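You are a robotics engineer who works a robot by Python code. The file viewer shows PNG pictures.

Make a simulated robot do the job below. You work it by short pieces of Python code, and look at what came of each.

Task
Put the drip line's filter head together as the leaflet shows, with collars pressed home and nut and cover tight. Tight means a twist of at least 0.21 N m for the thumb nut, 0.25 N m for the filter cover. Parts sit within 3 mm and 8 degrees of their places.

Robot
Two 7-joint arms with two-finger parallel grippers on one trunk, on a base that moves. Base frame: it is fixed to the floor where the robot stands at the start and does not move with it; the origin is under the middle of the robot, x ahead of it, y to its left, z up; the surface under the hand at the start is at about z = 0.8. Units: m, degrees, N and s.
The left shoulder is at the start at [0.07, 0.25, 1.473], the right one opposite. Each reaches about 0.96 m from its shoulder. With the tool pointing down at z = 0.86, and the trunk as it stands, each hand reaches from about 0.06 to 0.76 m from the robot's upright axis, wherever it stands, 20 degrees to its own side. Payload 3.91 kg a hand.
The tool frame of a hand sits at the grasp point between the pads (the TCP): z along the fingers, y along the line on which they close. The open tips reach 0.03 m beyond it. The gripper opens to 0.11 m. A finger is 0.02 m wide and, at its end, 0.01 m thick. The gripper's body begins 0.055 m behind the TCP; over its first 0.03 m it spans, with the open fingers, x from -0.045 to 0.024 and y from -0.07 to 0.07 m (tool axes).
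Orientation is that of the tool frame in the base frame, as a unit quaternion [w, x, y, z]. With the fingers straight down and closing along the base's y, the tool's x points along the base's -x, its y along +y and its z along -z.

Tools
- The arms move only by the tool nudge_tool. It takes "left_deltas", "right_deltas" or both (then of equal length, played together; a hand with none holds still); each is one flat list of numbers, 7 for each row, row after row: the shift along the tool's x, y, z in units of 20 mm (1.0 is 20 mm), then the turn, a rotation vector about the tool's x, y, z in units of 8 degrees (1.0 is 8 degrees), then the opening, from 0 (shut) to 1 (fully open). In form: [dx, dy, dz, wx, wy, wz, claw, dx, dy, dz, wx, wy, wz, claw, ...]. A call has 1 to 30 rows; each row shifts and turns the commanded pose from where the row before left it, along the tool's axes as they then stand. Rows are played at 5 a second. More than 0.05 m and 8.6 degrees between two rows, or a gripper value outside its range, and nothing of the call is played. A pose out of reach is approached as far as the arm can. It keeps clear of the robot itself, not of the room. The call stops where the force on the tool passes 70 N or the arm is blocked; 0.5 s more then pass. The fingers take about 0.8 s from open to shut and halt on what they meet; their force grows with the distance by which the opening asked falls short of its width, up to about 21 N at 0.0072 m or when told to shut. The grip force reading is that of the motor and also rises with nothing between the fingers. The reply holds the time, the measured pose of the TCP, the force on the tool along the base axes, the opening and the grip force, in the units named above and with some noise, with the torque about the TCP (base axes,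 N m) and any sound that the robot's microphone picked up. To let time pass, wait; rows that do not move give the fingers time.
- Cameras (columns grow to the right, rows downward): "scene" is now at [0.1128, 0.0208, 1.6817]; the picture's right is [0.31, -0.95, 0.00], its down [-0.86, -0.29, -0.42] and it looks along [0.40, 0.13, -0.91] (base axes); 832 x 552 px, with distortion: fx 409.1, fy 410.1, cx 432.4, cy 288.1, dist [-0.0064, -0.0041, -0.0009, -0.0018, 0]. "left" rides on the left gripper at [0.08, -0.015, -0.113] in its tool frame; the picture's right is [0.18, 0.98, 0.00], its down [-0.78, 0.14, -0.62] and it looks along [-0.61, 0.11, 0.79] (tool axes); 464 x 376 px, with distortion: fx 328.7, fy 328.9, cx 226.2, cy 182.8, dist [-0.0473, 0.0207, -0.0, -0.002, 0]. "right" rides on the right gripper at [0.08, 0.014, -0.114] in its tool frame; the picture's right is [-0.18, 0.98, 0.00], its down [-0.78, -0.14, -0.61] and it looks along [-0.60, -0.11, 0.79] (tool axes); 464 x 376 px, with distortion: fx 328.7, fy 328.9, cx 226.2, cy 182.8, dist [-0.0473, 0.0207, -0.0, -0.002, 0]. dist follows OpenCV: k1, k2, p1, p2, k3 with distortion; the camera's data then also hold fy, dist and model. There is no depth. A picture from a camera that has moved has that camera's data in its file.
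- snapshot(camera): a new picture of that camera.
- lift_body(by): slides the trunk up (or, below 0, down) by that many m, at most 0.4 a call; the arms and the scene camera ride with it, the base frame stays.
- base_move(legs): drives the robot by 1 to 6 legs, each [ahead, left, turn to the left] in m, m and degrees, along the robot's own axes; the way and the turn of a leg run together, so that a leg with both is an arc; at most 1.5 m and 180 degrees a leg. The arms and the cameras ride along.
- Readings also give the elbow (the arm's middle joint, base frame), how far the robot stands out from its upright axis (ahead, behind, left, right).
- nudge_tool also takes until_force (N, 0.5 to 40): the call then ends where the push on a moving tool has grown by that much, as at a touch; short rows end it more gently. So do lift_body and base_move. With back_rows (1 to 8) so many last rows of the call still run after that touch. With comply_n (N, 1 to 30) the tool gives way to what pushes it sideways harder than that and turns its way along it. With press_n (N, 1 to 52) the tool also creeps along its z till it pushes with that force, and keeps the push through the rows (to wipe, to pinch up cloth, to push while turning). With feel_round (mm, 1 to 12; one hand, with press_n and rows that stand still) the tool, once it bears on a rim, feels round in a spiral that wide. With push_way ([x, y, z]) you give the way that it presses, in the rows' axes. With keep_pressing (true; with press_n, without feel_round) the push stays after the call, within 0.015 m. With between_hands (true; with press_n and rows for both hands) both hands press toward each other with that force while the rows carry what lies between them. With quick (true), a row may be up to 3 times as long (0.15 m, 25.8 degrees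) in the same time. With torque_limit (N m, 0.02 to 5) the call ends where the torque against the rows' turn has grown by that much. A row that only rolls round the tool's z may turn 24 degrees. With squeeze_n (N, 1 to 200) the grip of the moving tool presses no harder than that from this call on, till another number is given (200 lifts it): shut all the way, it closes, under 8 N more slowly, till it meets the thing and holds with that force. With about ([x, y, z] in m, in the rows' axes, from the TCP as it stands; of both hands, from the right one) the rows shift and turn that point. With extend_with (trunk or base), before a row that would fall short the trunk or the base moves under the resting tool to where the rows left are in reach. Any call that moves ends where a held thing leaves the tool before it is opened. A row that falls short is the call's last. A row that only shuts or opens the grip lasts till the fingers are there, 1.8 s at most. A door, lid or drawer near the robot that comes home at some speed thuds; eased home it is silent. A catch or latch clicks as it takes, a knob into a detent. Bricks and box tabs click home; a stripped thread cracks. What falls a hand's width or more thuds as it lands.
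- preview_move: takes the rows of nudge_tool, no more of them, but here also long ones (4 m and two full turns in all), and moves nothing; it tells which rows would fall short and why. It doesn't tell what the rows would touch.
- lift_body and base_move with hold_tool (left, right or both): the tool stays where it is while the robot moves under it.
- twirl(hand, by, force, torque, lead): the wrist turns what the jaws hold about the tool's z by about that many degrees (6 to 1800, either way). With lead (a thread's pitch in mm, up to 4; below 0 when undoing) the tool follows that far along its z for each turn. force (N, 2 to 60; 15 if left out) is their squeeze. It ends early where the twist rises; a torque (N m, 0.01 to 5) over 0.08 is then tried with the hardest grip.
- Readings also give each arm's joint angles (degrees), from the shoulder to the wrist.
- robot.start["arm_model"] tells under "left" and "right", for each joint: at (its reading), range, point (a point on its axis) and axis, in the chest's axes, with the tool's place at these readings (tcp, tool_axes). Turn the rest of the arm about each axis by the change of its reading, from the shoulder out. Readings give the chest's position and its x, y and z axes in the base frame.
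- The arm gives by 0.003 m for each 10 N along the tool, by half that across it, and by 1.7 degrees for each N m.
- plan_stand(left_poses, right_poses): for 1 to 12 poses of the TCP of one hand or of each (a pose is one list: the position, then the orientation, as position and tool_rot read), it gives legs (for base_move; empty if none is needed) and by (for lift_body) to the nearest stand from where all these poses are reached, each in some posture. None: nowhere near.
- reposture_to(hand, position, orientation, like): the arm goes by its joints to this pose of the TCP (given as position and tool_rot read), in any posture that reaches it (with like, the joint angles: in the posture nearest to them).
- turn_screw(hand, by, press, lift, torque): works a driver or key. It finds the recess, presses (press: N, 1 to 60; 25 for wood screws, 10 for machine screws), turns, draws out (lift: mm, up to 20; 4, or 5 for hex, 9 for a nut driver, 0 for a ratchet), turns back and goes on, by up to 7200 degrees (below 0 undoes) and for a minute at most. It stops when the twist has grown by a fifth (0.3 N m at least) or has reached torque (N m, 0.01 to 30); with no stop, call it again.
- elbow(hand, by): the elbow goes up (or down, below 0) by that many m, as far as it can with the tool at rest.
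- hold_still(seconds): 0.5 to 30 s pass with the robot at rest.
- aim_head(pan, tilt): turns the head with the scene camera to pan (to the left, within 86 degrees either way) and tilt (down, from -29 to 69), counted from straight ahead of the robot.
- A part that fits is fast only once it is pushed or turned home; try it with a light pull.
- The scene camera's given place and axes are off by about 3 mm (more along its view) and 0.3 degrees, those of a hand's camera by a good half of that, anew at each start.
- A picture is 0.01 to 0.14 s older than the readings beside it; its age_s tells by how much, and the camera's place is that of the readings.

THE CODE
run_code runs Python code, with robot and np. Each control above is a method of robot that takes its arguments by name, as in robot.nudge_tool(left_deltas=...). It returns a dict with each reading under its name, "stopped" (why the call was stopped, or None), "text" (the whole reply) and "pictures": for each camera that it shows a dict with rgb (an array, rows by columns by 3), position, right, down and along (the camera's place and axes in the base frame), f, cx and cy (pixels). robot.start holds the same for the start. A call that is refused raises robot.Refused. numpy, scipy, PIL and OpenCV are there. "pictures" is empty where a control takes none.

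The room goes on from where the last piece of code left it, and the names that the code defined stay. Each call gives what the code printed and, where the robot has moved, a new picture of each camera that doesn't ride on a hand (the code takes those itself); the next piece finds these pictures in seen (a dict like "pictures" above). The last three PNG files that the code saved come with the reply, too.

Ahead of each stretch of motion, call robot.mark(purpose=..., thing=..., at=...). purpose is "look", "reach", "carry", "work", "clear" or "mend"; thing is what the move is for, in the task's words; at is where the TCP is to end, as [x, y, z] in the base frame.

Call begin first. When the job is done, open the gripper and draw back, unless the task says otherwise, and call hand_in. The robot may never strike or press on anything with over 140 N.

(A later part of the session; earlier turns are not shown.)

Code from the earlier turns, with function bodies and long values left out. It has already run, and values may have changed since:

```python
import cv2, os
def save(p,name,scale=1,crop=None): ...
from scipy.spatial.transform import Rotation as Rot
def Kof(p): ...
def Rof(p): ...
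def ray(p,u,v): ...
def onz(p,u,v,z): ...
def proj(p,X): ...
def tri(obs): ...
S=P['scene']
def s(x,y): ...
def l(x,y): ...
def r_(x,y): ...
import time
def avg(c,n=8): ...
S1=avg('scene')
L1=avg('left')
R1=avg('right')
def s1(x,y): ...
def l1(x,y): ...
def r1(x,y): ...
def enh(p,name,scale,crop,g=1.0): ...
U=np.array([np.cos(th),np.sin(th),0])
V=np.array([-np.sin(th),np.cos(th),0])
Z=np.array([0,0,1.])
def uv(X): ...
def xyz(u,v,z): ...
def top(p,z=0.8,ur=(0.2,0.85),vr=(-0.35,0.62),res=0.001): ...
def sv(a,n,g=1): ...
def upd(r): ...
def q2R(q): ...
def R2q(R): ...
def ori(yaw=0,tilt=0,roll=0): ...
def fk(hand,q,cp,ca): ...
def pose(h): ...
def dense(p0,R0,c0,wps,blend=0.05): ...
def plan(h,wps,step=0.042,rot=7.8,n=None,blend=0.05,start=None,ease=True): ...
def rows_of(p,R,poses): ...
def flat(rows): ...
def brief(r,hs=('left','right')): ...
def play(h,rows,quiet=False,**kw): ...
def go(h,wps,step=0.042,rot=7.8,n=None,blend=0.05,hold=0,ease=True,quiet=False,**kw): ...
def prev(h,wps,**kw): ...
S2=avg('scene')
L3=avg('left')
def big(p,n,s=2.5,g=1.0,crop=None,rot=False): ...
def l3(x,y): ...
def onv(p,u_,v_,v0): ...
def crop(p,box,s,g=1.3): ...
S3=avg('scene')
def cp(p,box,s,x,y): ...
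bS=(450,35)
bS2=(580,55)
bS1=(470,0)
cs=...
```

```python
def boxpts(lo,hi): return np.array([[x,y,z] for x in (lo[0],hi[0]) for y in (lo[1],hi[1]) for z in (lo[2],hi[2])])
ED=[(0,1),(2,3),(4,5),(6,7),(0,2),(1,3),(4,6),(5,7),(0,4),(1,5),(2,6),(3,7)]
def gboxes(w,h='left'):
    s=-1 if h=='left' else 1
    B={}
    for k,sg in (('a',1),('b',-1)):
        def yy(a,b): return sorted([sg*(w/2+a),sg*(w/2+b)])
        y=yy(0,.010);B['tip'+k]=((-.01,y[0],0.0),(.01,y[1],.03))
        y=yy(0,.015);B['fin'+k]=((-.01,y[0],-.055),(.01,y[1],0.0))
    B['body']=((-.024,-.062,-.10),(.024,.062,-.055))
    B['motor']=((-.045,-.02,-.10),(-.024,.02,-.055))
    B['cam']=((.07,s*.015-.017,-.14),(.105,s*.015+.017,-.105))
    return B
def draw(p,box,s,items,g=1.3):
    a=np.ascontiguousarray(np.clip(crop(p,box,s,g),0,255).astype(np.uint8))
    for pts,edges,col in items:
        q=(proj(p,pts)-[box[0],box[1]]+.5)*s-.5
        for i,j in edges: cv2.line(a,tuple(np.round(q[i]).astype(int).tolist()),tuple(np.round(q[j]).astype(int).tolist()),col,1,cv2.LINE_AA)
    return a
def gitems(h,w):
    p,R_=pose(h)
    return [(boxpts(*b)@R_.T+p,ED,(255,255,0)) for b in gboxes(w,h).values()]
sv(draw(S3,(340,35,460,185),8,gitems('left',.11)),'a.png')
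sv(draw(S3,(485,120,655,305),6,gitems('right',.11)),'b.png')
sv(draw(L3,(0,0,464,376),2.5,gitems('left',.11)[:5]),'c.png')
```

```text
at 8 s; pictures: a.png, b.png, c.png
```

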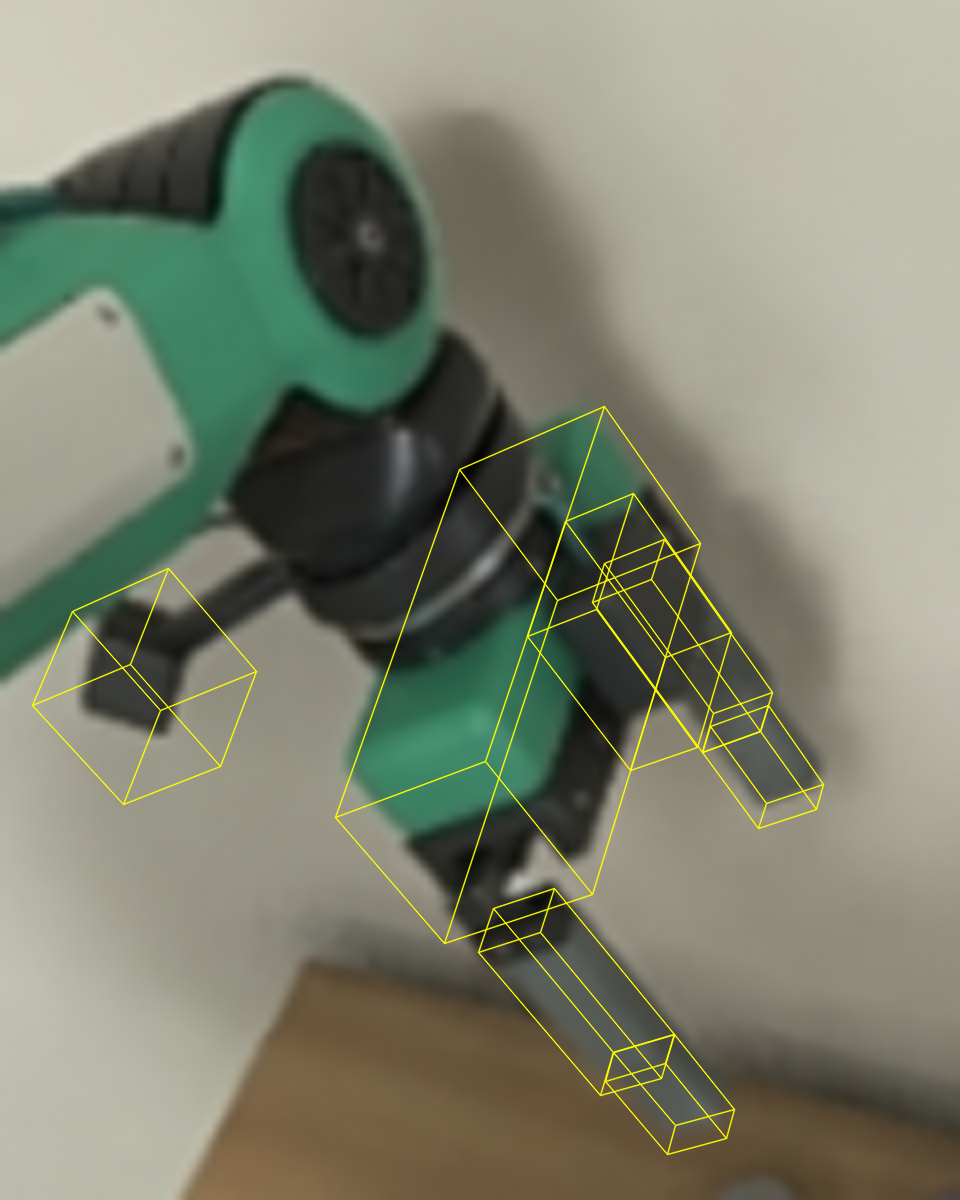

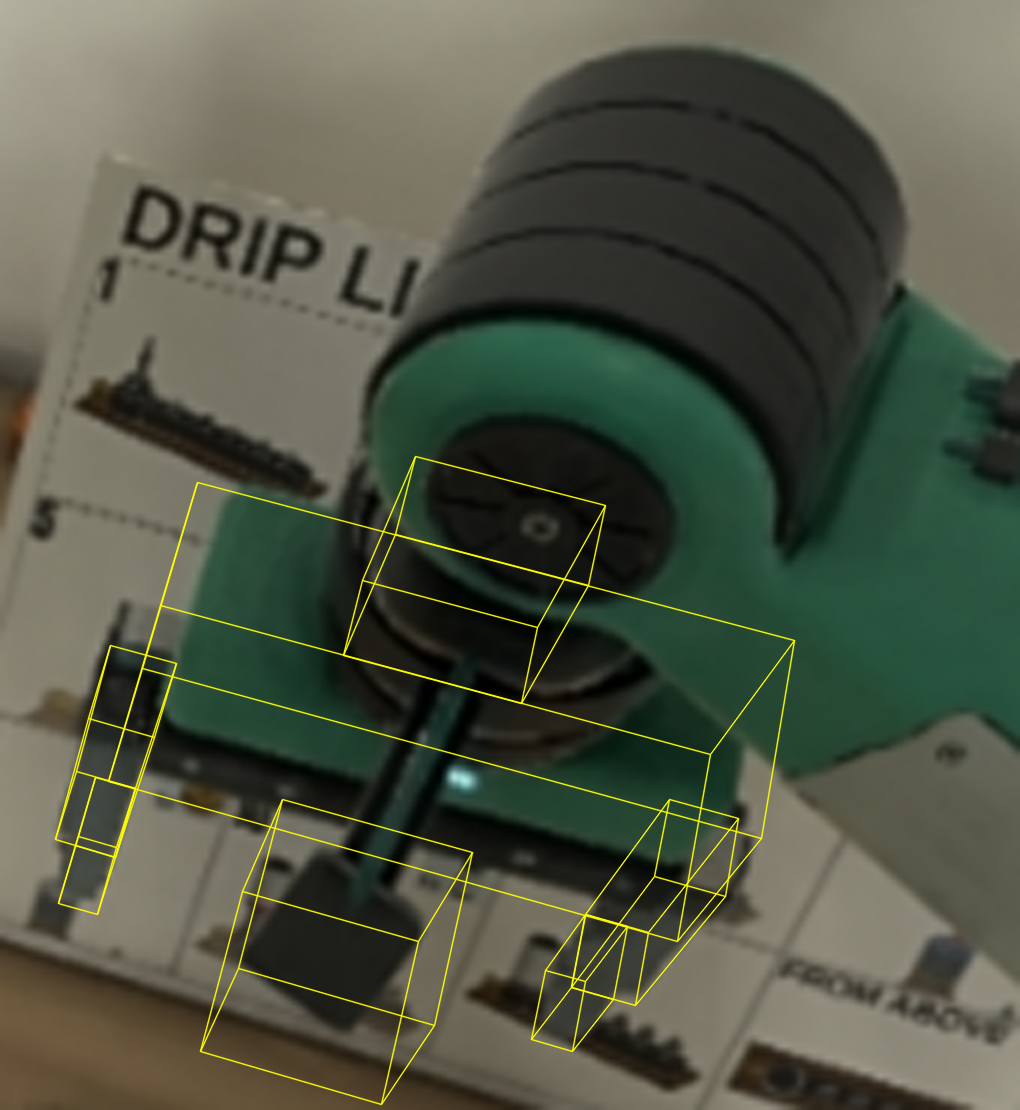

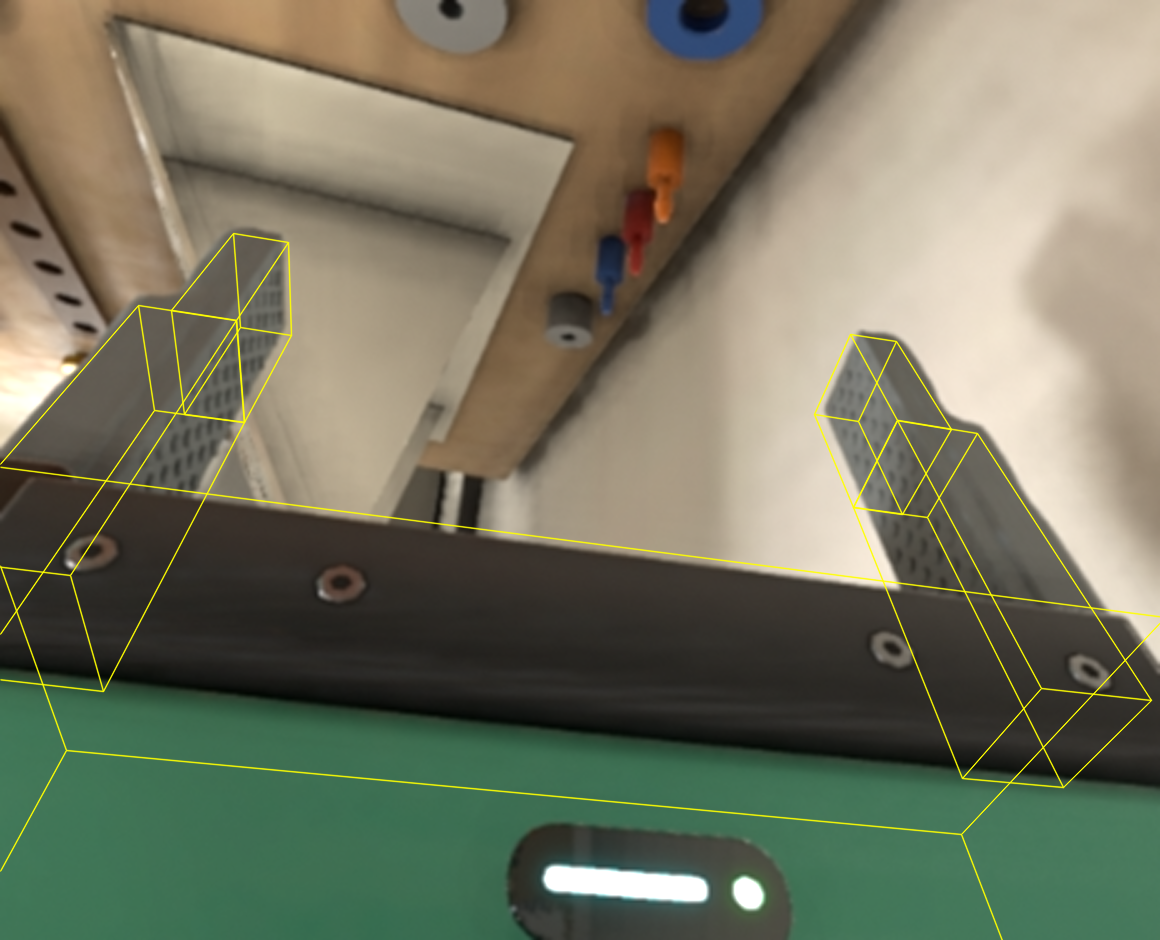

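```python
def totool(h,X):
    p,R_=pose(h);return R_.T@(X-p)
def ontool(p,h,u_,v_,ax,val):
    pp,R_=pose(h);o=R_.T@(p['position']-pp);d=R_.T@ray(p,u_,v_);return o+d*(val-o[ax])/d[ax]
for x,y in [(33,480),(1125,617)]:
    print([ontool(L3,'left',(x+.5)/2.5-.5,(y+.5)/2.5-.5,2,z) for z in(-.055,)],[ontool(L3,'left',(x+.5)/2.5-.5,(y+.5)/2.5-.5,0,z) for z in(.02,.022,.024)])
sv(crop(S3,(485,180,625,305),9,1.8),'a.png')
sv(crop(S2,(265,110,385,230),10,1.5),'b.png')
sv(crop(S3,(340,35,460,185),8,1.5),'c.png')
```

```text
[array([ 0.0229, -0.056 , -0.055 ])] [array([ 0.02  , -0.0581, -0.052 ]), array([ 0.022 , -0.0566, -0.0541]), array([ 0.024 , -0.0552, -0.0562])]
[array([ 0.0232,  0.0576, -0.055 ])] [array([ 0.02  ,  0.0617, -0.0516]), array([ 0.022 ,  0.0591, -0.0537]), array([ 0.024 ,  0.0566, -0.0558])]
at 8 s; pictures: a.png, b.png, c.png
```

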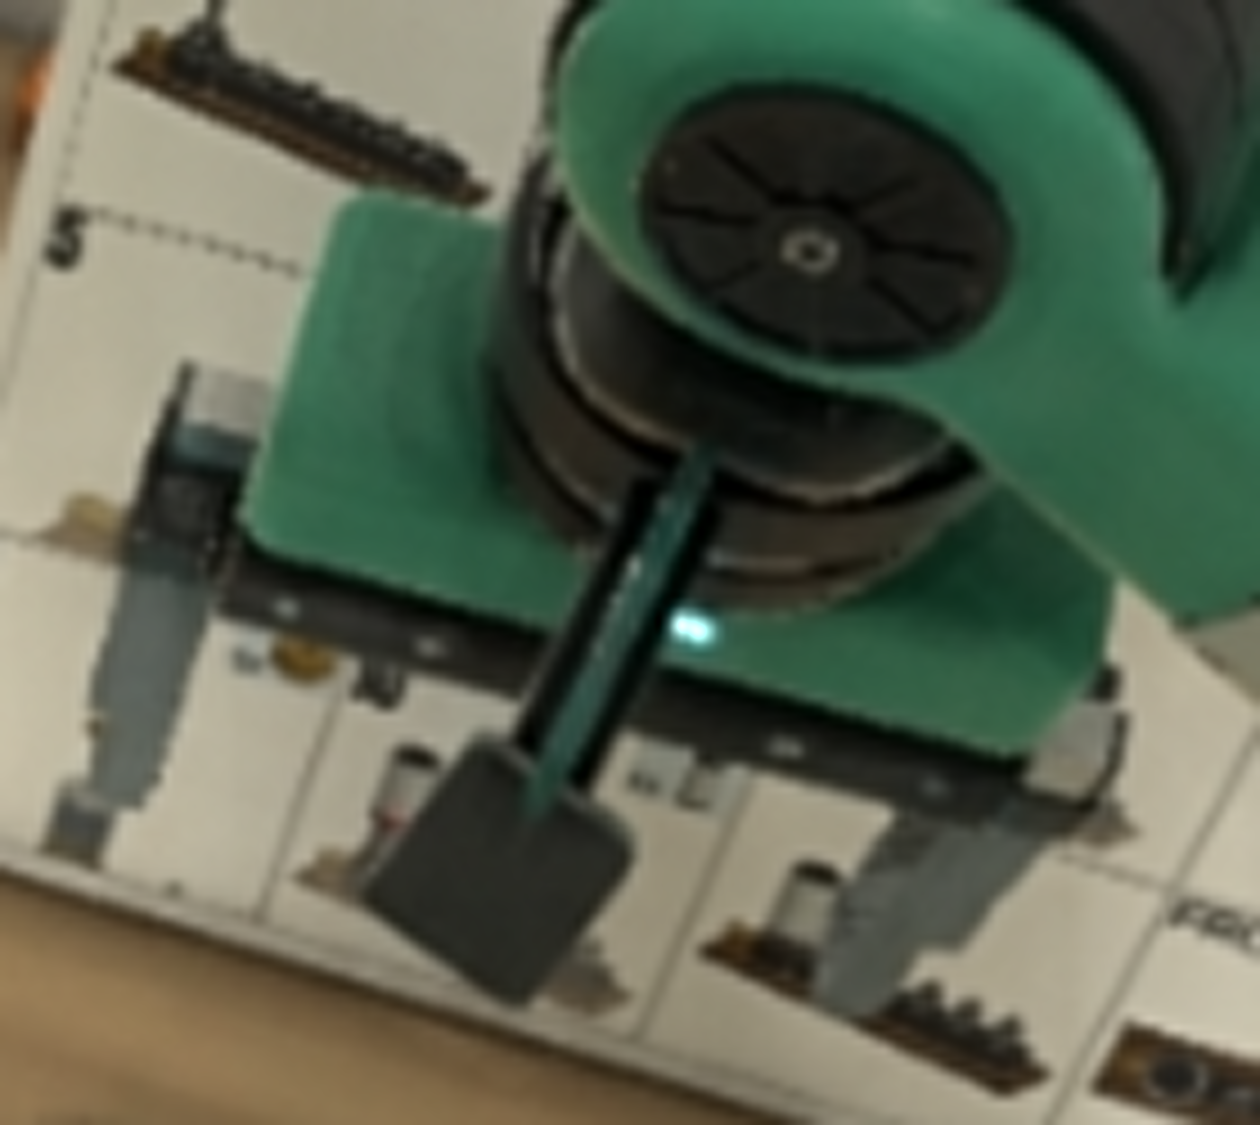

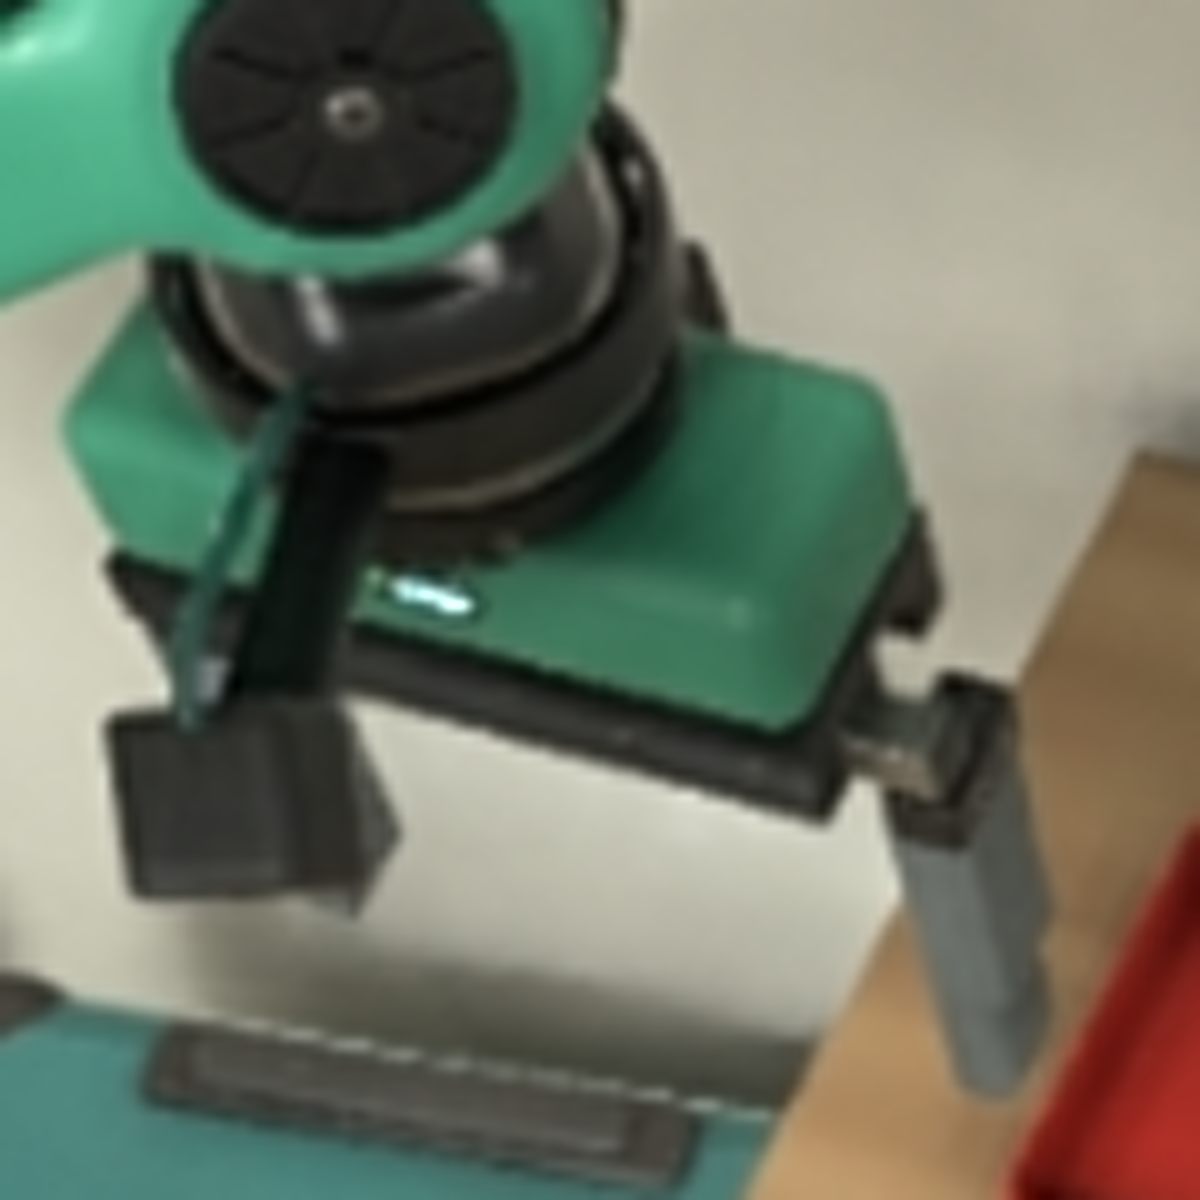

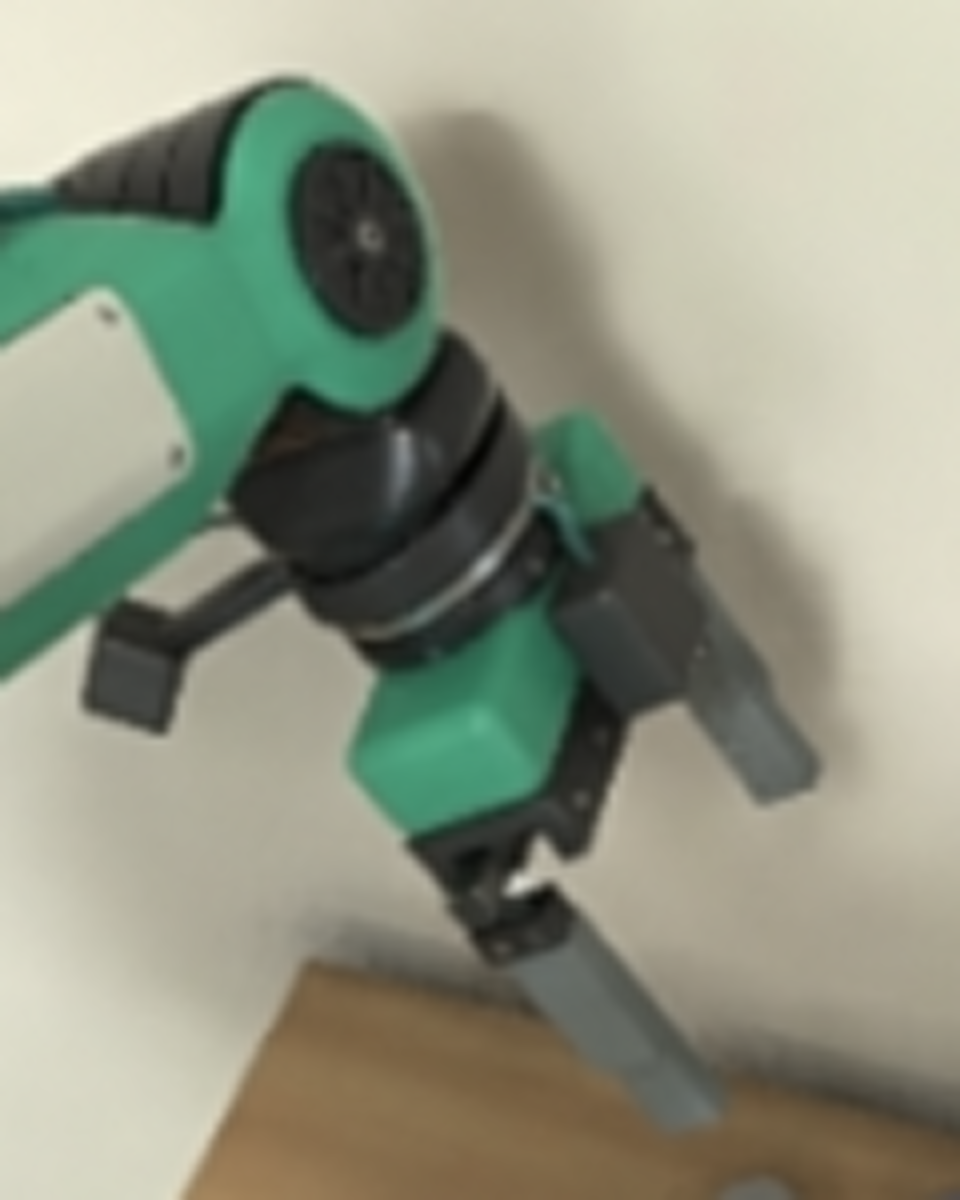

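```python
# everything here in table coordinates (u,v,z)
TB=np.array([U,V,Z]).T
def gboxes(w,h='left'):
    s=-1 if h=='left' else 1
    B={}
    for k,sg in (('a',1),('b',-1)):
        def yy(a,b): return sorted([sg*(w/2+a),sg*(w/2+b)])
        y=yy(0,.0105);B['tip'+k]=((-.01,y[0],0.0),(.01,y[1],.03))
        y=yy(0,.016);B['fin'+k]=((-.0105,y[0],-.055),(.0105,y[1],0.002))
    B['body']=((-.0235,-.057,-.096),(.0235,.057,-.055))
    B['motor']=((-.045,-.018,-.095),(-.023,.018,-.06))
    B['cam']=((.068,s*.016-.015,-.138),(.102,s*.016+.015,-.105))
    B['brk']=((.03,s*.008-.012,-.14),(.08,s*.008+.012,-.118))
    return B
def boxsurf(lo,hi,d=0.004):
    ax=[np.linspace(lo[i],hi[i],max(2,int(np.ceil((hi[i]-lo[i])/d))+1)) for i in range(3)]
    P_=[]
    for i in range(3):
        for a in (0,-1):
            for b in (0,-1):
                j,k=(i+1)%3,(i+2)%3
                q=np.zeros((len(ax[i]),3));q[:,i]=ax[i];q[:,j]=ax[j][a];q[:,k]=ax[k][b];P_.append(q)
    return np.vstack(P_)
def sdbox(P_,lo,hi):
    c=(np.array(lo)+hi)/2;e=(np.array(hi)-lo)/2;q=np.abs(P_-c)-e
    return np.linalg.norm(np.maximum(q,0),axis=1)+np.minimum(q.max(1),0)
def seg(a,b,d=0.003): return np.linspace(a,b,int(np.linalg.norm(np.array(a)-b)/d)+2)
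WALL=0.813
def boardu(z): return 0.54+(z-0.806)*0.5635
def leafedges():
    E=[seg((0.7195,.137,.80),(0.657,.137,1.02)),seg((0.7195,.131,.80),(0.657,.131,1.02)),seg((.54,.222,.806),(.691,.222,1.072)),seg((.691,.222,1.072),(.686,-.205,1.072)),seg((.731,.22,.803),(.724,-.2,.803)),seg((.731,.22,.803),(.54,.222,.803))]
    for z in np.arange(.81,1.07,.012): E.append(seg((boardu(z)+.004,.22,z),(boardu(z),-.2,z),.012))
    for z in np.arange(.81,1.02,.008): E.append(seg((boardu(z),.137,z),(.7195-(z-.8)*.284,.137,z),.008))
    return np.vstack(E)
LE=leafedges()
def cylpts(u_,v_,prof):
    a=np.linspace(0,2*np.pi,12,endpoint=False)
    return np.vstack([np.c_[u_+r*np.cos(a),v_+r*np.sin(a),np.full(12,.8+z)] for r,z in prof])
DRP=[(.006,0),(.006,.012),(.006,.024),(.003,.03),(.003,.036),(.002,.043)]
COL=[(.013,0),(.013,.012),(.013,.024)]
OB=dict(orange=cylpts(.7695,.2316,DRP),red=cylpts(.772,.1895,DRP),blue=cylpts(.7705,.1474,DRP),collarE=cylpts(.7673,.079,COL),bdisc=cylpts(.7554,.3057,[(.02,.01),(.01,.01)]),plate=cylpts(.67,.277,[(.02,.01),(.01,.01)]),collarC=cylpts(.738,.372,COL))
def gsd(Pt,w,h='left'):
    "distance of tool-frame points to the gripper"
    d=np.min([sdbox(Pt,*b) for b in gboxes(w,h).values()],0)
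    rr=np.hypot(Pt[:,0],Pt[:,1]);q=np.c_[rr-.037,np.abs(Pt[:,2]+.135)-.04]
    d=np.minimum(d,np.linalg.norm(np.maximum(q,0),axis=1)+np.minimum(q.max(1),0))
    return np.minimum(d,np.linalg.norm(Pt-[0,0,-.19],axis=1)-.052)
def clear(p,R_,w,obs,h='left',det=False):
    C=np.vstack([boxpts(*b) for b in gboxes(w,h).values()])@R_.T+p
    wr=p-.19*R_[:,2]
    o={'wall':min(WALL-C[:,0].max(),WALL-wr[0]-.052),'table':C[:,2].min()-.8}
    o['leaf']=gsd((LE-p)@R_,w,h).min()
    for k in obs: o[k]=gsd((OB[k]-p)@R_,w,h).min()
    return o
def oriT(yaw,tilt,roll=0): return TB.T@ori(yaw,tilt,roll)
from scipy.optimize import differential_evolution,minimize
def search(c,w,obs,maxlean,flip=0,seeds=12,zr=(.008,.02),dz=(0.010,0.027)):
    rng=np.random.default_rng(0);res=[]
    def mk(x):
        yaw,tilt,lean,zc,d,xo=x
        R0=oriT(yaw,tilt,0);h_=np.array([np.cos(np.radians(yaw)),np.sin(np.radians(yaw)),0])
        R_=Rot.from_rotvec(h_*np.radians(lean)).as_matrix()@R0@Rot.from_euler('z',flip,degrees=True).as_matrix()
        return np.array([c[0],c[1],.8+zc])-R_@[xo,0,d],R_
    def f(x):
        o=clear(*mk(x),w,obs);o['table']+=.004
        return -min(o.values())
    bnd=[(-100,-20),(0,85),(-maxlean-1e-3,maxlean+1e-3),zr,dz,(-.004,.004)]
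    r=differential_evolution(f,bnd,seed=1,maxiter=40,popsize=10,polish=False)
    p,R_=mk(r.x)
    print(np.round(r.x,3),'wrist',p-.19*R_[:,2],{k:round(float(v)*1000,1) for k,v in clear(p,R_,w,obs).items()})
    return p,R_
t0=time.time()
for fl in (0,180):
    for ml in (0,12):
        print('collar',fl,ml);search((.7673,.079),.034,['orange','bdisc','plate','collarC'],ml,fl)
print(time.time()-t0)
```

```text
collar 0 0
[-21.511   8.143   0.001   0.013   0.025  -0.001] wrist [0.7377 0.0907 1.0254] {'wall': 10.2, 'table': 6.2, 'leaf': 10.1, 'orange': 97.0, 'bdisc': 160.9, 'plate': 157.6, 'collarC': 223.9}
collar 0 12
[-39.879  22.064 -11.973   0.019   0.026  -0.003] wrist [0.7292 0.1645 1.0131] {'wall': 7.9, 'table': 4.3, 'leaf': 8.3, 'orange': 67.9, 'bdisc': 133.5, 'plate': 114.3, 'collarC': 196.0}
collar 180 0
[-60.698  27.599   0.      0.012   0.023   0.003] wrist [0.7177 0.1673 1.0004] {'wall': 4.7, 'table': 0.8, 'leaf': 4.7, 'orange': 77.4, 'bdisc': 139.0, 'plate': 131.0, 'collarC': 199.7}
collar 180 12
[-59.949  29.941  -0.759   0.013   0.023  -0.   ] wrist [0.7163 0.172  0.9975] {'wall': 4.6, 'table': 1.5, 'leaf': 4.6, 'orange': 75.9, 'bdisc': 138.5, 'plate': 130.0, 'collarC': 198.2}
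20.80547046661377
at 8 s; pictures: none, as the robot has not moved
```

```python
def elbow_of(Sh,Wr,sw):
    d=Wr-Sh;L_=np.linalg.norm(d);n=d/L_
    a=(.4**2-.3705**2+L_**2)/(2*L_);r2=.4**2-a*a
    dn=np.array([0,0,-1.]);dn-=n*(dn@n);dn/=np.linalg.norm(dn);out=np.cross(n,dn)
    if out[1]<0: out=-out
    return Sh+n*a+np.sqrt(max(r2,0))*(dn*np.cos(np.radians(sw))+out*np.sin(np.radians(sw))),L_
def capsd(P_,a,b,r0,r1):
    ab=b-a;t=np.clip((P_-a)@ab/(ab@ab),0,1);return np.linalg.norm(P_-a-t[:,None]*ab,axis=1)-(r0+(r1-r0)*t)
def mkpose(c,x,flip=0):
    yaw,tilt,lean,zc,d,xo=x[:6]
    R0=oriT(yaw,tilt,0);h_=np.array([np.cos(np.radians(yaw)),np.sin(np.radians(yaw)),0])
    R_=Rot.from_rotvec(h_*np.radians(lean)).as_matrix()@R0@Rot.from_euler('z',flip,degrees=True).as_matrix()
    return np.array([c[0],c[1],.8+zc])-R_@[xo,0,d],R_
def full(c,x,w,obs,Sh,sw,flip=0):
    p,R_=mkpose(c,x,flip);o=clear(p,R_,w,obs);wr=p-.19*R_[:,2]
    E,L_=elbow_of(np.array(Sh),wr,sw)
    o['fore']=capsd(LE,wr,E,.038,.055).min();o['reach']=.755-L_
    return o,p,R_,E
def search2(c,w,obs,maxlean,Sh,sw=70,flip=0,zr=(.008,.02),dz=(0.010,0.026),tl=(0,85)):
    def f(x):
        o=full(c,x,w,obs,Sh,sw,flip)[0];o['table']+=.008
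        return -min(o.values())
    bnd=[(-100,-10),tl,(-maxlean-1e-3,maxlean+1e-3),zr,dz,(-.004,.004)]
    r=differential_evolution(f,bnd,seed=1,maxiter=50,popsize=10,polish=False)
    o,p,R_,E=full(c,r.x,w,obs,Sh,sw,flip)
    print(np.round(r.x,3),'wrist',p-.19*R_[:,2],'elb',E,{k:round(float(v)*1000,1) for k,v in o.items() if v<.04})
    return r.x
Sh=(0.045,0.385,1.25)
print('red');search2((.772,.1895),.026,['orange','blue','bdisc','plate','collarC'],0,Sh,zr=(.016,.022),dz=(.015,.024))
print('blue');search2((.7705,.1474),.026,['orange','collarE','bdisc','plate','collarC'],0,Sh,zr=(.016,.022),dz=(.015,.024))
for Sh in [(0.045,0.385,1.25),(0.1,0.6,1.2),(0.25,0.68,1.25)]:
  for ml in (0,12):
    for fl in (0,180):
      print('collar',Sh,ml,fl);search2((.7673,.079),.034,['orange','bdisc','plate','collarC'],ml,Sh,flip=fl)
```

```text
red
[-48.583  30.926   0.      0.022   0.024   0.004] wrist [0.7015 0.2694 1.0076] elb [0.3953 0.4668 1.075 ] {'wall': 9.5, 'table': 13.7, 'leaf': 10.5, 'orange': 9.5, 'blue': 10.5, 'fore': 23.7}
blue
[-57.641  46.8     0.      0.022   0.024   0.001] wrist [0.6873 0.2788 0.9688] elb [0.3836 0.4724 1.0558] {'wall': 16.3, 'table': 10.9, 'leaf': 16.2, 'orange': 16.3, 'collarE': 34.6, 'plate': 26.3, 'fore': 35.0}
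collar (0.045, 0.385, 1.25) 0 0
[-77.199  44.079   0.001   0.02    0.026  -0.003] wrist [0.7335 0.2279 0.9727] elb [0.4087 0.3669 1.0845] {'wall': -0.6, 'table': 7.7, 'leaf': -3.7, 'orange': 36.7, 'fore': -3.4, 'reach': -3.6}
collar (0.045, 0.385, 1.25) 0 180
[-77.184  43.978   0.001   0.02    0.026   0.004] wrist [0.7335 0.2277 0.973 ] elb [0.4087 0.3669 1.0846] {'wall': -0.6, 'table': 7.7, 'leaf': -3.6, 'fore': -3.6, 'reach': -3.6}
collar (0.045, 0.385, 1.25) 12 0
[-88.205  44.205  11.452   0.02    0.026  -0.   ] wrist [0.7319 0.2288 0.9715] elb [0.4081 0.3703 1.0828] {'wall': 0.4, 'table': 4.6, 'leaf': -2.5, 'orange': 13.7, 'fore': -2.3, 'reach': -2.5}
collar (0.045, 0.385, 1.25) 12 180
[-76.535  68.023  11.94    0.02    0.026   0.004] wrist [0.7048 0.2713 0.8954] elb [0.3881 0.3928 1.0445] {'wall': 12.4, 'table': 0.1, 'leaf': -2.7, 'orange': 17.5, 'plate': 34.9, 'fore': 37.6, 'reach': -2.6}
collar (0.1, 0.6, 1.2) 0 0
[-76.459  59.046   0.001   0.02    0.026  -0.002] wrist [0.7237 0.2599 0.9295] elb [0.4457 0.4787 1.0394] {'wall': 3.9, 'table': -1.7, 'leaf': -5.2, 'orange': 28.0, 'bdisc': 32.7, 'plate': 9.6, 'reach': -5.2}
collar (0.1, 0.6, 1.2) 0 180
[-73.242  73.764   0.      0.02    0.026  -0.002] wrist [0.7077 0.277  0.8825] elb [0.4377 0.4942 1.0134] {'wall': 11.5, 'table': 2.9, 'leaf': -2.9, 'orange': 11.7, 'bdisc': 28.8, 'plate': 22.6, 'reach': -2.9}
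collar (0.1, 0.6, 1.2) 12 0
[-70.256  63.789 -11.497   0.02    0.026   0.001] wrist [0.7199 0.2675 0.9139] elb [0.4437 0.4851 1.0307] {'wall': 3.3, 'table': -12.4, 'leaf': -4.4, 'orange': 20.2, 'plate': 8.9, 'reach': -4.4}
collar (0.1, 0.6, 1.2) 12 180
[-77.266  69.735  11.337   0.02    0.026   0.003] wrist [0.7086 0.2745 0.8905] elb [0.4398 0.4963 1.0162] {'wall': 10.6, 'table': 1.2, 'leaf': -1.4, 'orange': 13.3, 'bdisc': 36.3, 'plate': 30.6, 'reach': -1.4}
collar (0.25, 0.68, 1.25) 0 0
[-65.09   36.179  -0.      0.013   0.01    0.004] wrist [0.7189 0.1833 0.9773] elb [0.5627 0.5058 1.0715] {'wall': 0.9, 'table': -6.1, 'leaf': 0.4, 'fore': 0.4, 'reach': 19.5}
collar (0.25, 0.68, 1.25) 0 180
[-80.446  69.117  -0.      0.02    0.026   0.003] wrist [0.7336 0.2792 0.8938] elb [0.5654 0.5824 1.0242] {'wall': 0.9, 'table': 5.4, 'leaf': 0.8, 'orange': 1.2, 'bdisc': 33.1, 'reach': 32.9}
collar (0.25, 0.68, 1.25) 12 0
[-50.152  38.185 -11.909   0.019   0.014   0.004] wrist [0.7141 0.1952 0.9784] elb [0.5698 0.5249 1.0666] {'wall': 5.2, 'table': -2.5, 'leaf': 5.1, 'fore': 5.1, 'reach': 31.0}
collar (0.25, 0.68, 1.25) 12 180
[-58.128  38.499  -4.914   0.019   0.01   -0.004] wrist [0.7147 0.1894 0.9775] elb [0.5667 0.5168 1.0682] {'wall': 2.2, 'table': -2.6, 'leaf': 2.4, 'fore': 2.3, 'reach': 26.4}
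at 8 s; pictures: none, as the robot has not moved
```

```python
def circ(c,r,n=48,ax=None):
    a=np.linspace(0,2*np.pi,n,endpoint=False)
    if ax is None: e1,e2=U,V
    else:
        e1=np.cross(ax,[0.3,0.9,0.1]);e1/=np.linalg.norm(e1);e2=np.cross(ax,e1)
    return np.array(c)+r*(np.cos(a)[:,None]*e1+np.sin(a)[:,None]*e2)
def rings(u_,v_,prof,z0=0.8,col=(0,255,255)):
    return [(circ(xyz(u_,v_,z0+z),r),[(i,i+1) for i in range(0,47,2)],col) for r,z in prof]
def view(p,X,half=30,s=10,items=(),g=1.3):
    c=np.round(proj(p,X)[0]).astype(int);H,W=p['rgb'].shape[:2]
    x0=int(np.clip(c[0]-half,0,W-2*half));y0=int(np.clip(c[1]-half,0,H-2*half))
    box=(x0,y0,x0+2*half,y0+2*half)
    return draw(p,box,s,items,g)
DP=[(.007,0),(.007,.024),(.003,.024),(.0033,.036),(.002,.042)]
CP=[(.013,0),(.013,.023),(.004,.023)]
it=rings(.7695,.2316,DP)+rings(.772,.1895,DP)+rings(.7705,.1474,DP)+rings(.7673,.079,CP)
sv(draw(L3,(205,40,285,150),10,it),'a.png')
PP=[(.0105,0),(.0105,.012),(.007,.012)]
def ports(u0,v0,z0,ang=0,dv=.052): return sum([rings(u0+i*dv*ang,v0-i*dv,PP,z0) for i in range(5)],[])
print(uv(np.array([0.3119,0.255,0.861])),uv(np.array([0.3423,0.0472,0.8468])))
it=ports(.344,.211,.843,-.005)
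sv(np.vstack([draw(L1,(0,0,280,90),5,it),draw(R1,(184,20,464,110),5,it,1.8),draw(S1,(340,240,515,300),8,it,1.8)]),'b.png')
```

```text
[0.3425 0.2121 0.861 ] [0.3455 0.0021 0.8468]
at 8 s; pictures: a.png, b.png
```

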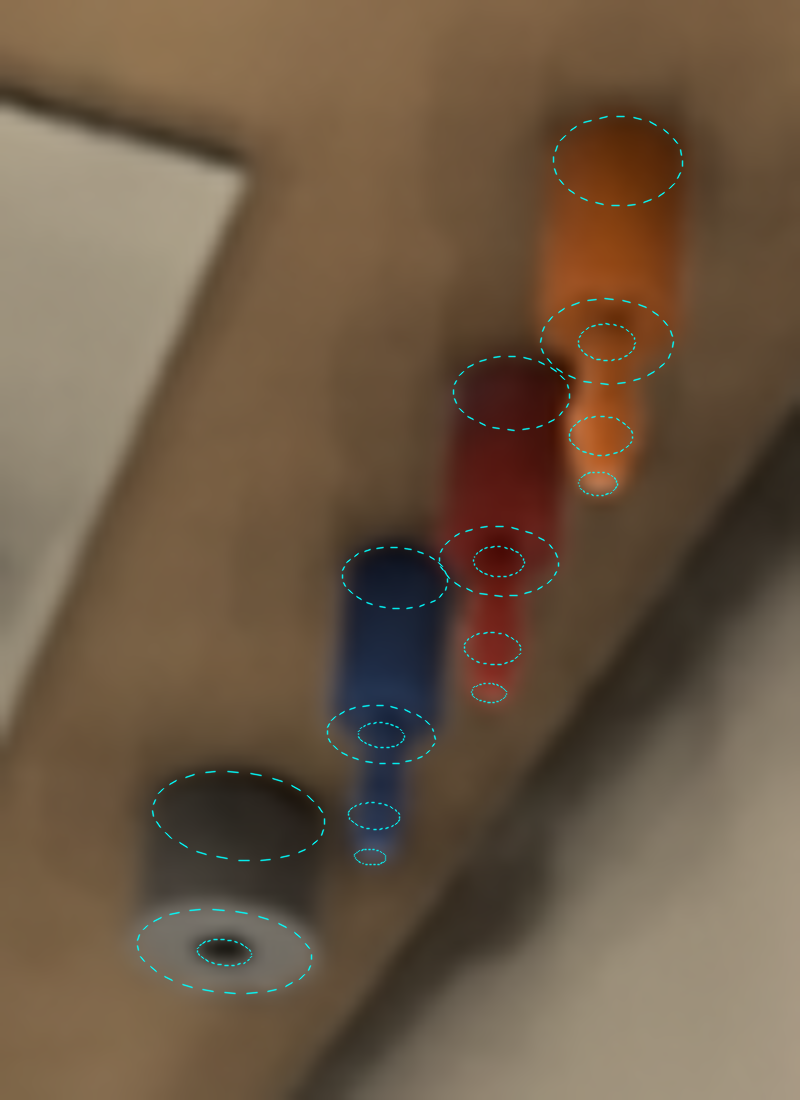

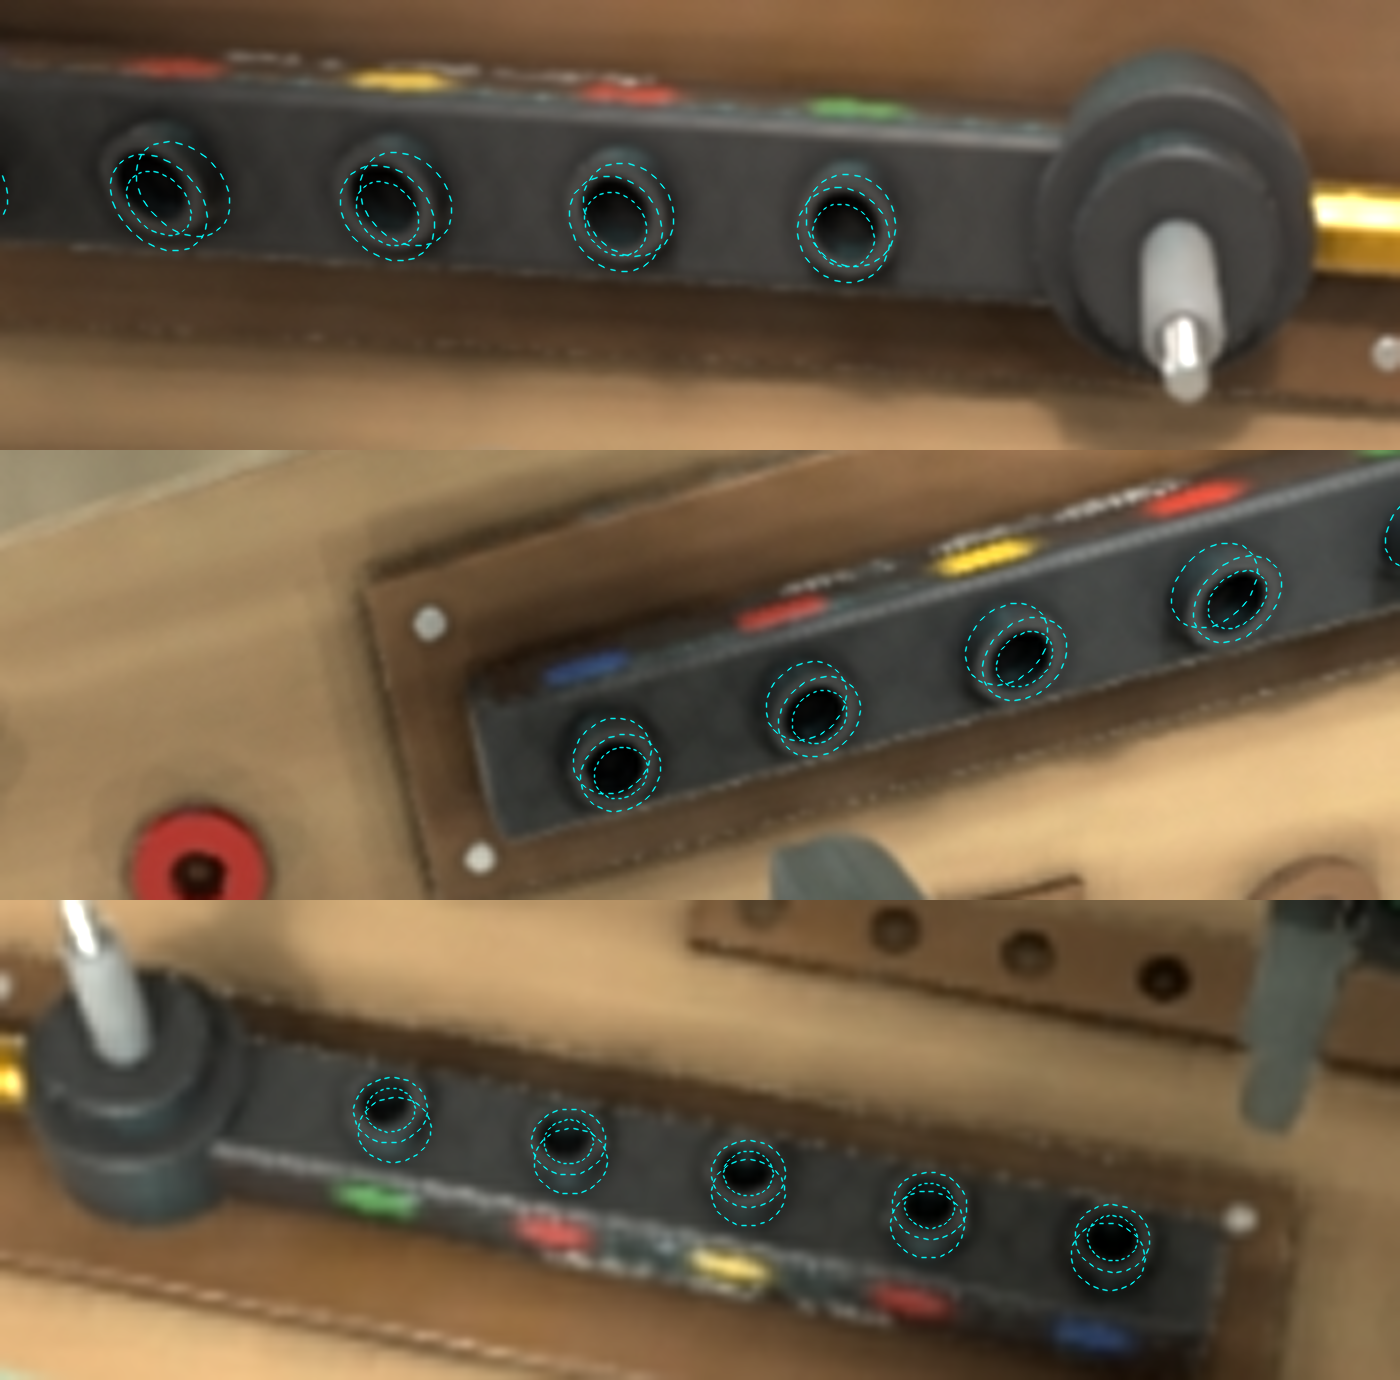

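```python
DRP=[(.0075,0),(.0075,.012),(.0075,.024),(.003,.03),(.0035,.036),(.002,.043)]
COL=[(.014,0),(.014,.012),(.014,.024)]
PART=dict(orange=(.7698,.2316),red=(.7722,.1895),blue=(.7708,.1474),collarE=(.7673,.079))
for k in('orange','red','blue'): OB[k]=cylpts(*PART[k],DRP)
OB['collarE']=cylpts(*PART['collarE'],COL)
def stempose(c,yaw,tilt,e=0.002,zl=0.8268):
    R_=oriT(yaw,tilt);h_=np.array([np.cos(np.radians(yaw)),np.sin(np.radians(yaw)),0])
    corner=np.array([c[0],c[1],zl])-e*h_
    return corner-R_@[.01,0,.03],R_
def rep(p,R_,w,obs,Sh=(0.045,0.385,1.25),sw=70):
    o=clear(p,R_,w,obs);wr=p-.19*R_[:,2];E,L_=elbow_of(np.array(Sh),wr,sw)
    o['fore']=capsd(LE,wr,E,.038,.055).min();o['reach']=.77-L_
    return o
for name,obs in (('red',['orange','blue','bdisc','plate','collarC']),('blue',['orange','collarE','bdisc','plate','collarC'])):
    out=[]
    for yaw in range(-75,-24,5):
        for tilt in range(20,61,5):
            p,R_=stempose(PART[name],yaw,tilt);o=rep(p,R_,.022,obs);out.append((min(o.values()),yaw,tilt,o))
    out.sort(key=lambda a:-a[0])
    for m,yaw,tilt,o in out[:8]: print(name,yaw,tilt,{k:round(float(v)*1000,1) for k,v in o.items() if v<.04})
```

```text
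red -50 35 {'wall': 12.1, 'table': 26.8, 'leaf': 15.9, 'orange': 14.6, 'blue': 15.0, 'fore': 29.9}
red -50 40 {'wall': 15.8, 'table': 26.8, 'leaf': 25.3, 'orange': 11.9, 'blue': 16.2, 'fore': 39.3}
red -55 40 {'wall': 11.9, 'table': 26.8, 'leaf': 33.2, 'orange': 13.5, 'blue': 17.6}
red -60 45 {'wall': 10.6, 'table': 26.8, 'leaf': 32.6, 'orange': 11.8, 'blue': 20.7}
red -55 45 {'wall': 16.1, 'table': 26.8, 'leaf': 33.2, 'orange': 10.6, 'blue': 19.0}
red -45 40 {'wall': 16.2, 'table': 26.8, 'leaf': 15.1, 'orange': 10.2, 'blue': 15.1, 'fore': 29.1}
red -50 45 {'wall': 16.5, 'table': 26.8, 'leaf': 33.9, 'orange': 9.1, 'blue': 17.6}
red -60 50 {'wall': 14.2, 'table': 26.8, 'leaf': 32.6, 'orange': 8.7, 'blue': 22.3, 'plate': 39.0}
blue -55 55 {'wall': 19.2, 'table': 26.8, 'leaf': 21.0, 'orange': 22.9, 'plate': 18.9}
blue -60 55 {'wall': 18.8, 'table': 26.8, 'leaf': 27.7, 'orange': 21.9, 'plate': 19.0}
blue -55 50 {'wall': 18.4, 'table': 26.8, 'leaf': 17.3, 'orange': 28.4, 'collarE': 38.6, 'plate': 33.1, 'fore': 31.3}
blue -60 50 {'wall': 15.6, 'table': 26.8, 'leaf': 23.3, 'orange': 28.1, 'collarE': 39.9, 'plate': 33.2}
blue -50 55 {'wall': 19.6, 'table': 26.8, 'leaf': 13.7, 'orange': 24.7, 'collarE': 39.1, 'plate': 18.9, 'fore': 27.7}
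blue -65 55 {'wall': 12.7, 'table': 26.8, 'leaf': 31.6, 'orange': 21.5, 'plate': 18.9}
blue -60 45 {'wall': 12.0, 'table': 26.8, 'leaf': 19.5, 'orange': 34.4, 'collarE': 38.3, 'fore': 32.7}
blue -65 50 {'wall': 9.8, 'table': 26.8, 'leaf': 29.5, 'orange': 28.1, 'plate': 33.1}
at 8 s; pictures: none, as the robot has not moved
```

```python
def W(p,R_=None,c=None): return (TB@np.array(p,float),None if R_ is None else TB@R_,c)
def poseT(h):
    p,R_=pose(h);return TB.T@p,TB.T@R_
def mark(purpose,thing,pT): robot.mark(purpose=purpose,thing=thing,at=[round(float(x),4) for x in TB@np.array(pT)])
def chk(h,wps,obs,w=None,**kw):
    rows,poses=plan(h,wps,step=.008,rot=2,ease=False,**kw);m={}
    for q,Q,c in poses:
        for k,v in clear(TB.T@q,TB.T@Q,c*.11 if w is None else w,obs,h).items(): m[k]=min(m.get(k,9),v)
    print('clearance',{k:round(float(v)*1000,1) for k,v in m.items() if v<.05})
pg,Rg=stempose(PART['red'],-53,39)
pre=pg-0.025*Rg[:,2]+[0,0,0.02]
mark('reach','red dripper behind the leaflet',pg)
r=upd(robot.lift_body(by=-0.21,hold_tool='left'));brief(r);print(uv(np.array(r['left_elbow'])),uv(np.array(r['right_elbow'])))
wp=[W(pre+[-.01,.03,.03],Rg,.2),W(pre,Rg,.2)]
chk('left',wp,['orange','red','blue','bdisc','plate','collarC'])
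prev('left',wp+[W(pg)])
```

```text
t=11.9 stopped=None
 left uvz=[0.7066 0.3781 0.9992] tilt=32.9 F=[-0.7, 0.1, -1.1] T=[-0.02, -0.02, 0.01] w=0.1098 g=0.0 q=[60.3, 34.4, -49.3, 68.2, 87.4, -83.9, -61.0]
 right uvz=[0.3966 0.0942 0.9525] tilt=0.2 F=[-0.8, 0.9, -0.1] T=[0.01, 0.0, 0.04] w=0.1099 g=0.0 q=[43.8, 20.8, -61.4, 120.0, 53.8, -115.4, 79.5]
[0.3454 0.6046 1.1094] [ 0.3154 -0.2367  0.9953]
clearance {'wall': 22.5, 'leaf': 22.0, 'orange': 27.9, 'red': 29.9, 'blue': 48.9}
8 rows: every row is in reach
at 12 s; pictures: scene
```

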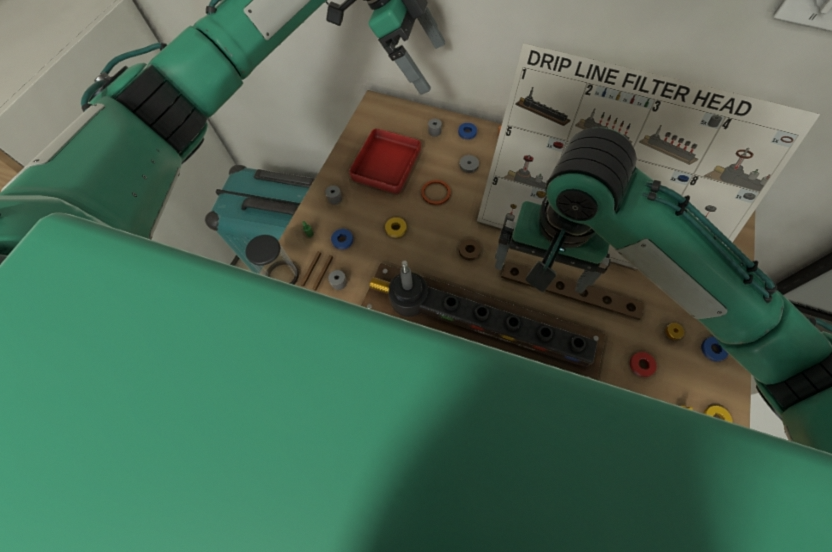

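```python
S4=avg('scene')
enh(S4,'a.png',5,(510,40,820,220),1.4)
r=go('left',wp,step=.03)
L4=avg('left')
it=sum([rings(*PART[k],[(.0073,0),(.0073,.024),(.003,.024),(.0033,.036),(.002,.042)]) for k in('orange','red','blue')],[])+rings(*PART['collarE'],[(.014,0),(.014,.023),(.004,.023)])
sv(draw(L4,(0,0,464,250),3,it),'l.png')
print(uv(np.array(r['left_elbow'])))
```

```text
t=14.2 stopped=None
 left uvz=[0.7549 0.2129 0.8968] tilt=39.0 F=[-0.7, -0.8, 0.4] T=[0.01, -0.04, 0.0] w=0.0225 g=0.1 q=[53.6, 18.4, -53.9, 63.8, 64.5, -55.8, -24.3]
  | left joints allow a turn about the tool's z of: [150.0, -230.0]
[0.3629 0.4965 1.0461]
at 14 s; pictures: scene, a.png, l.png
```

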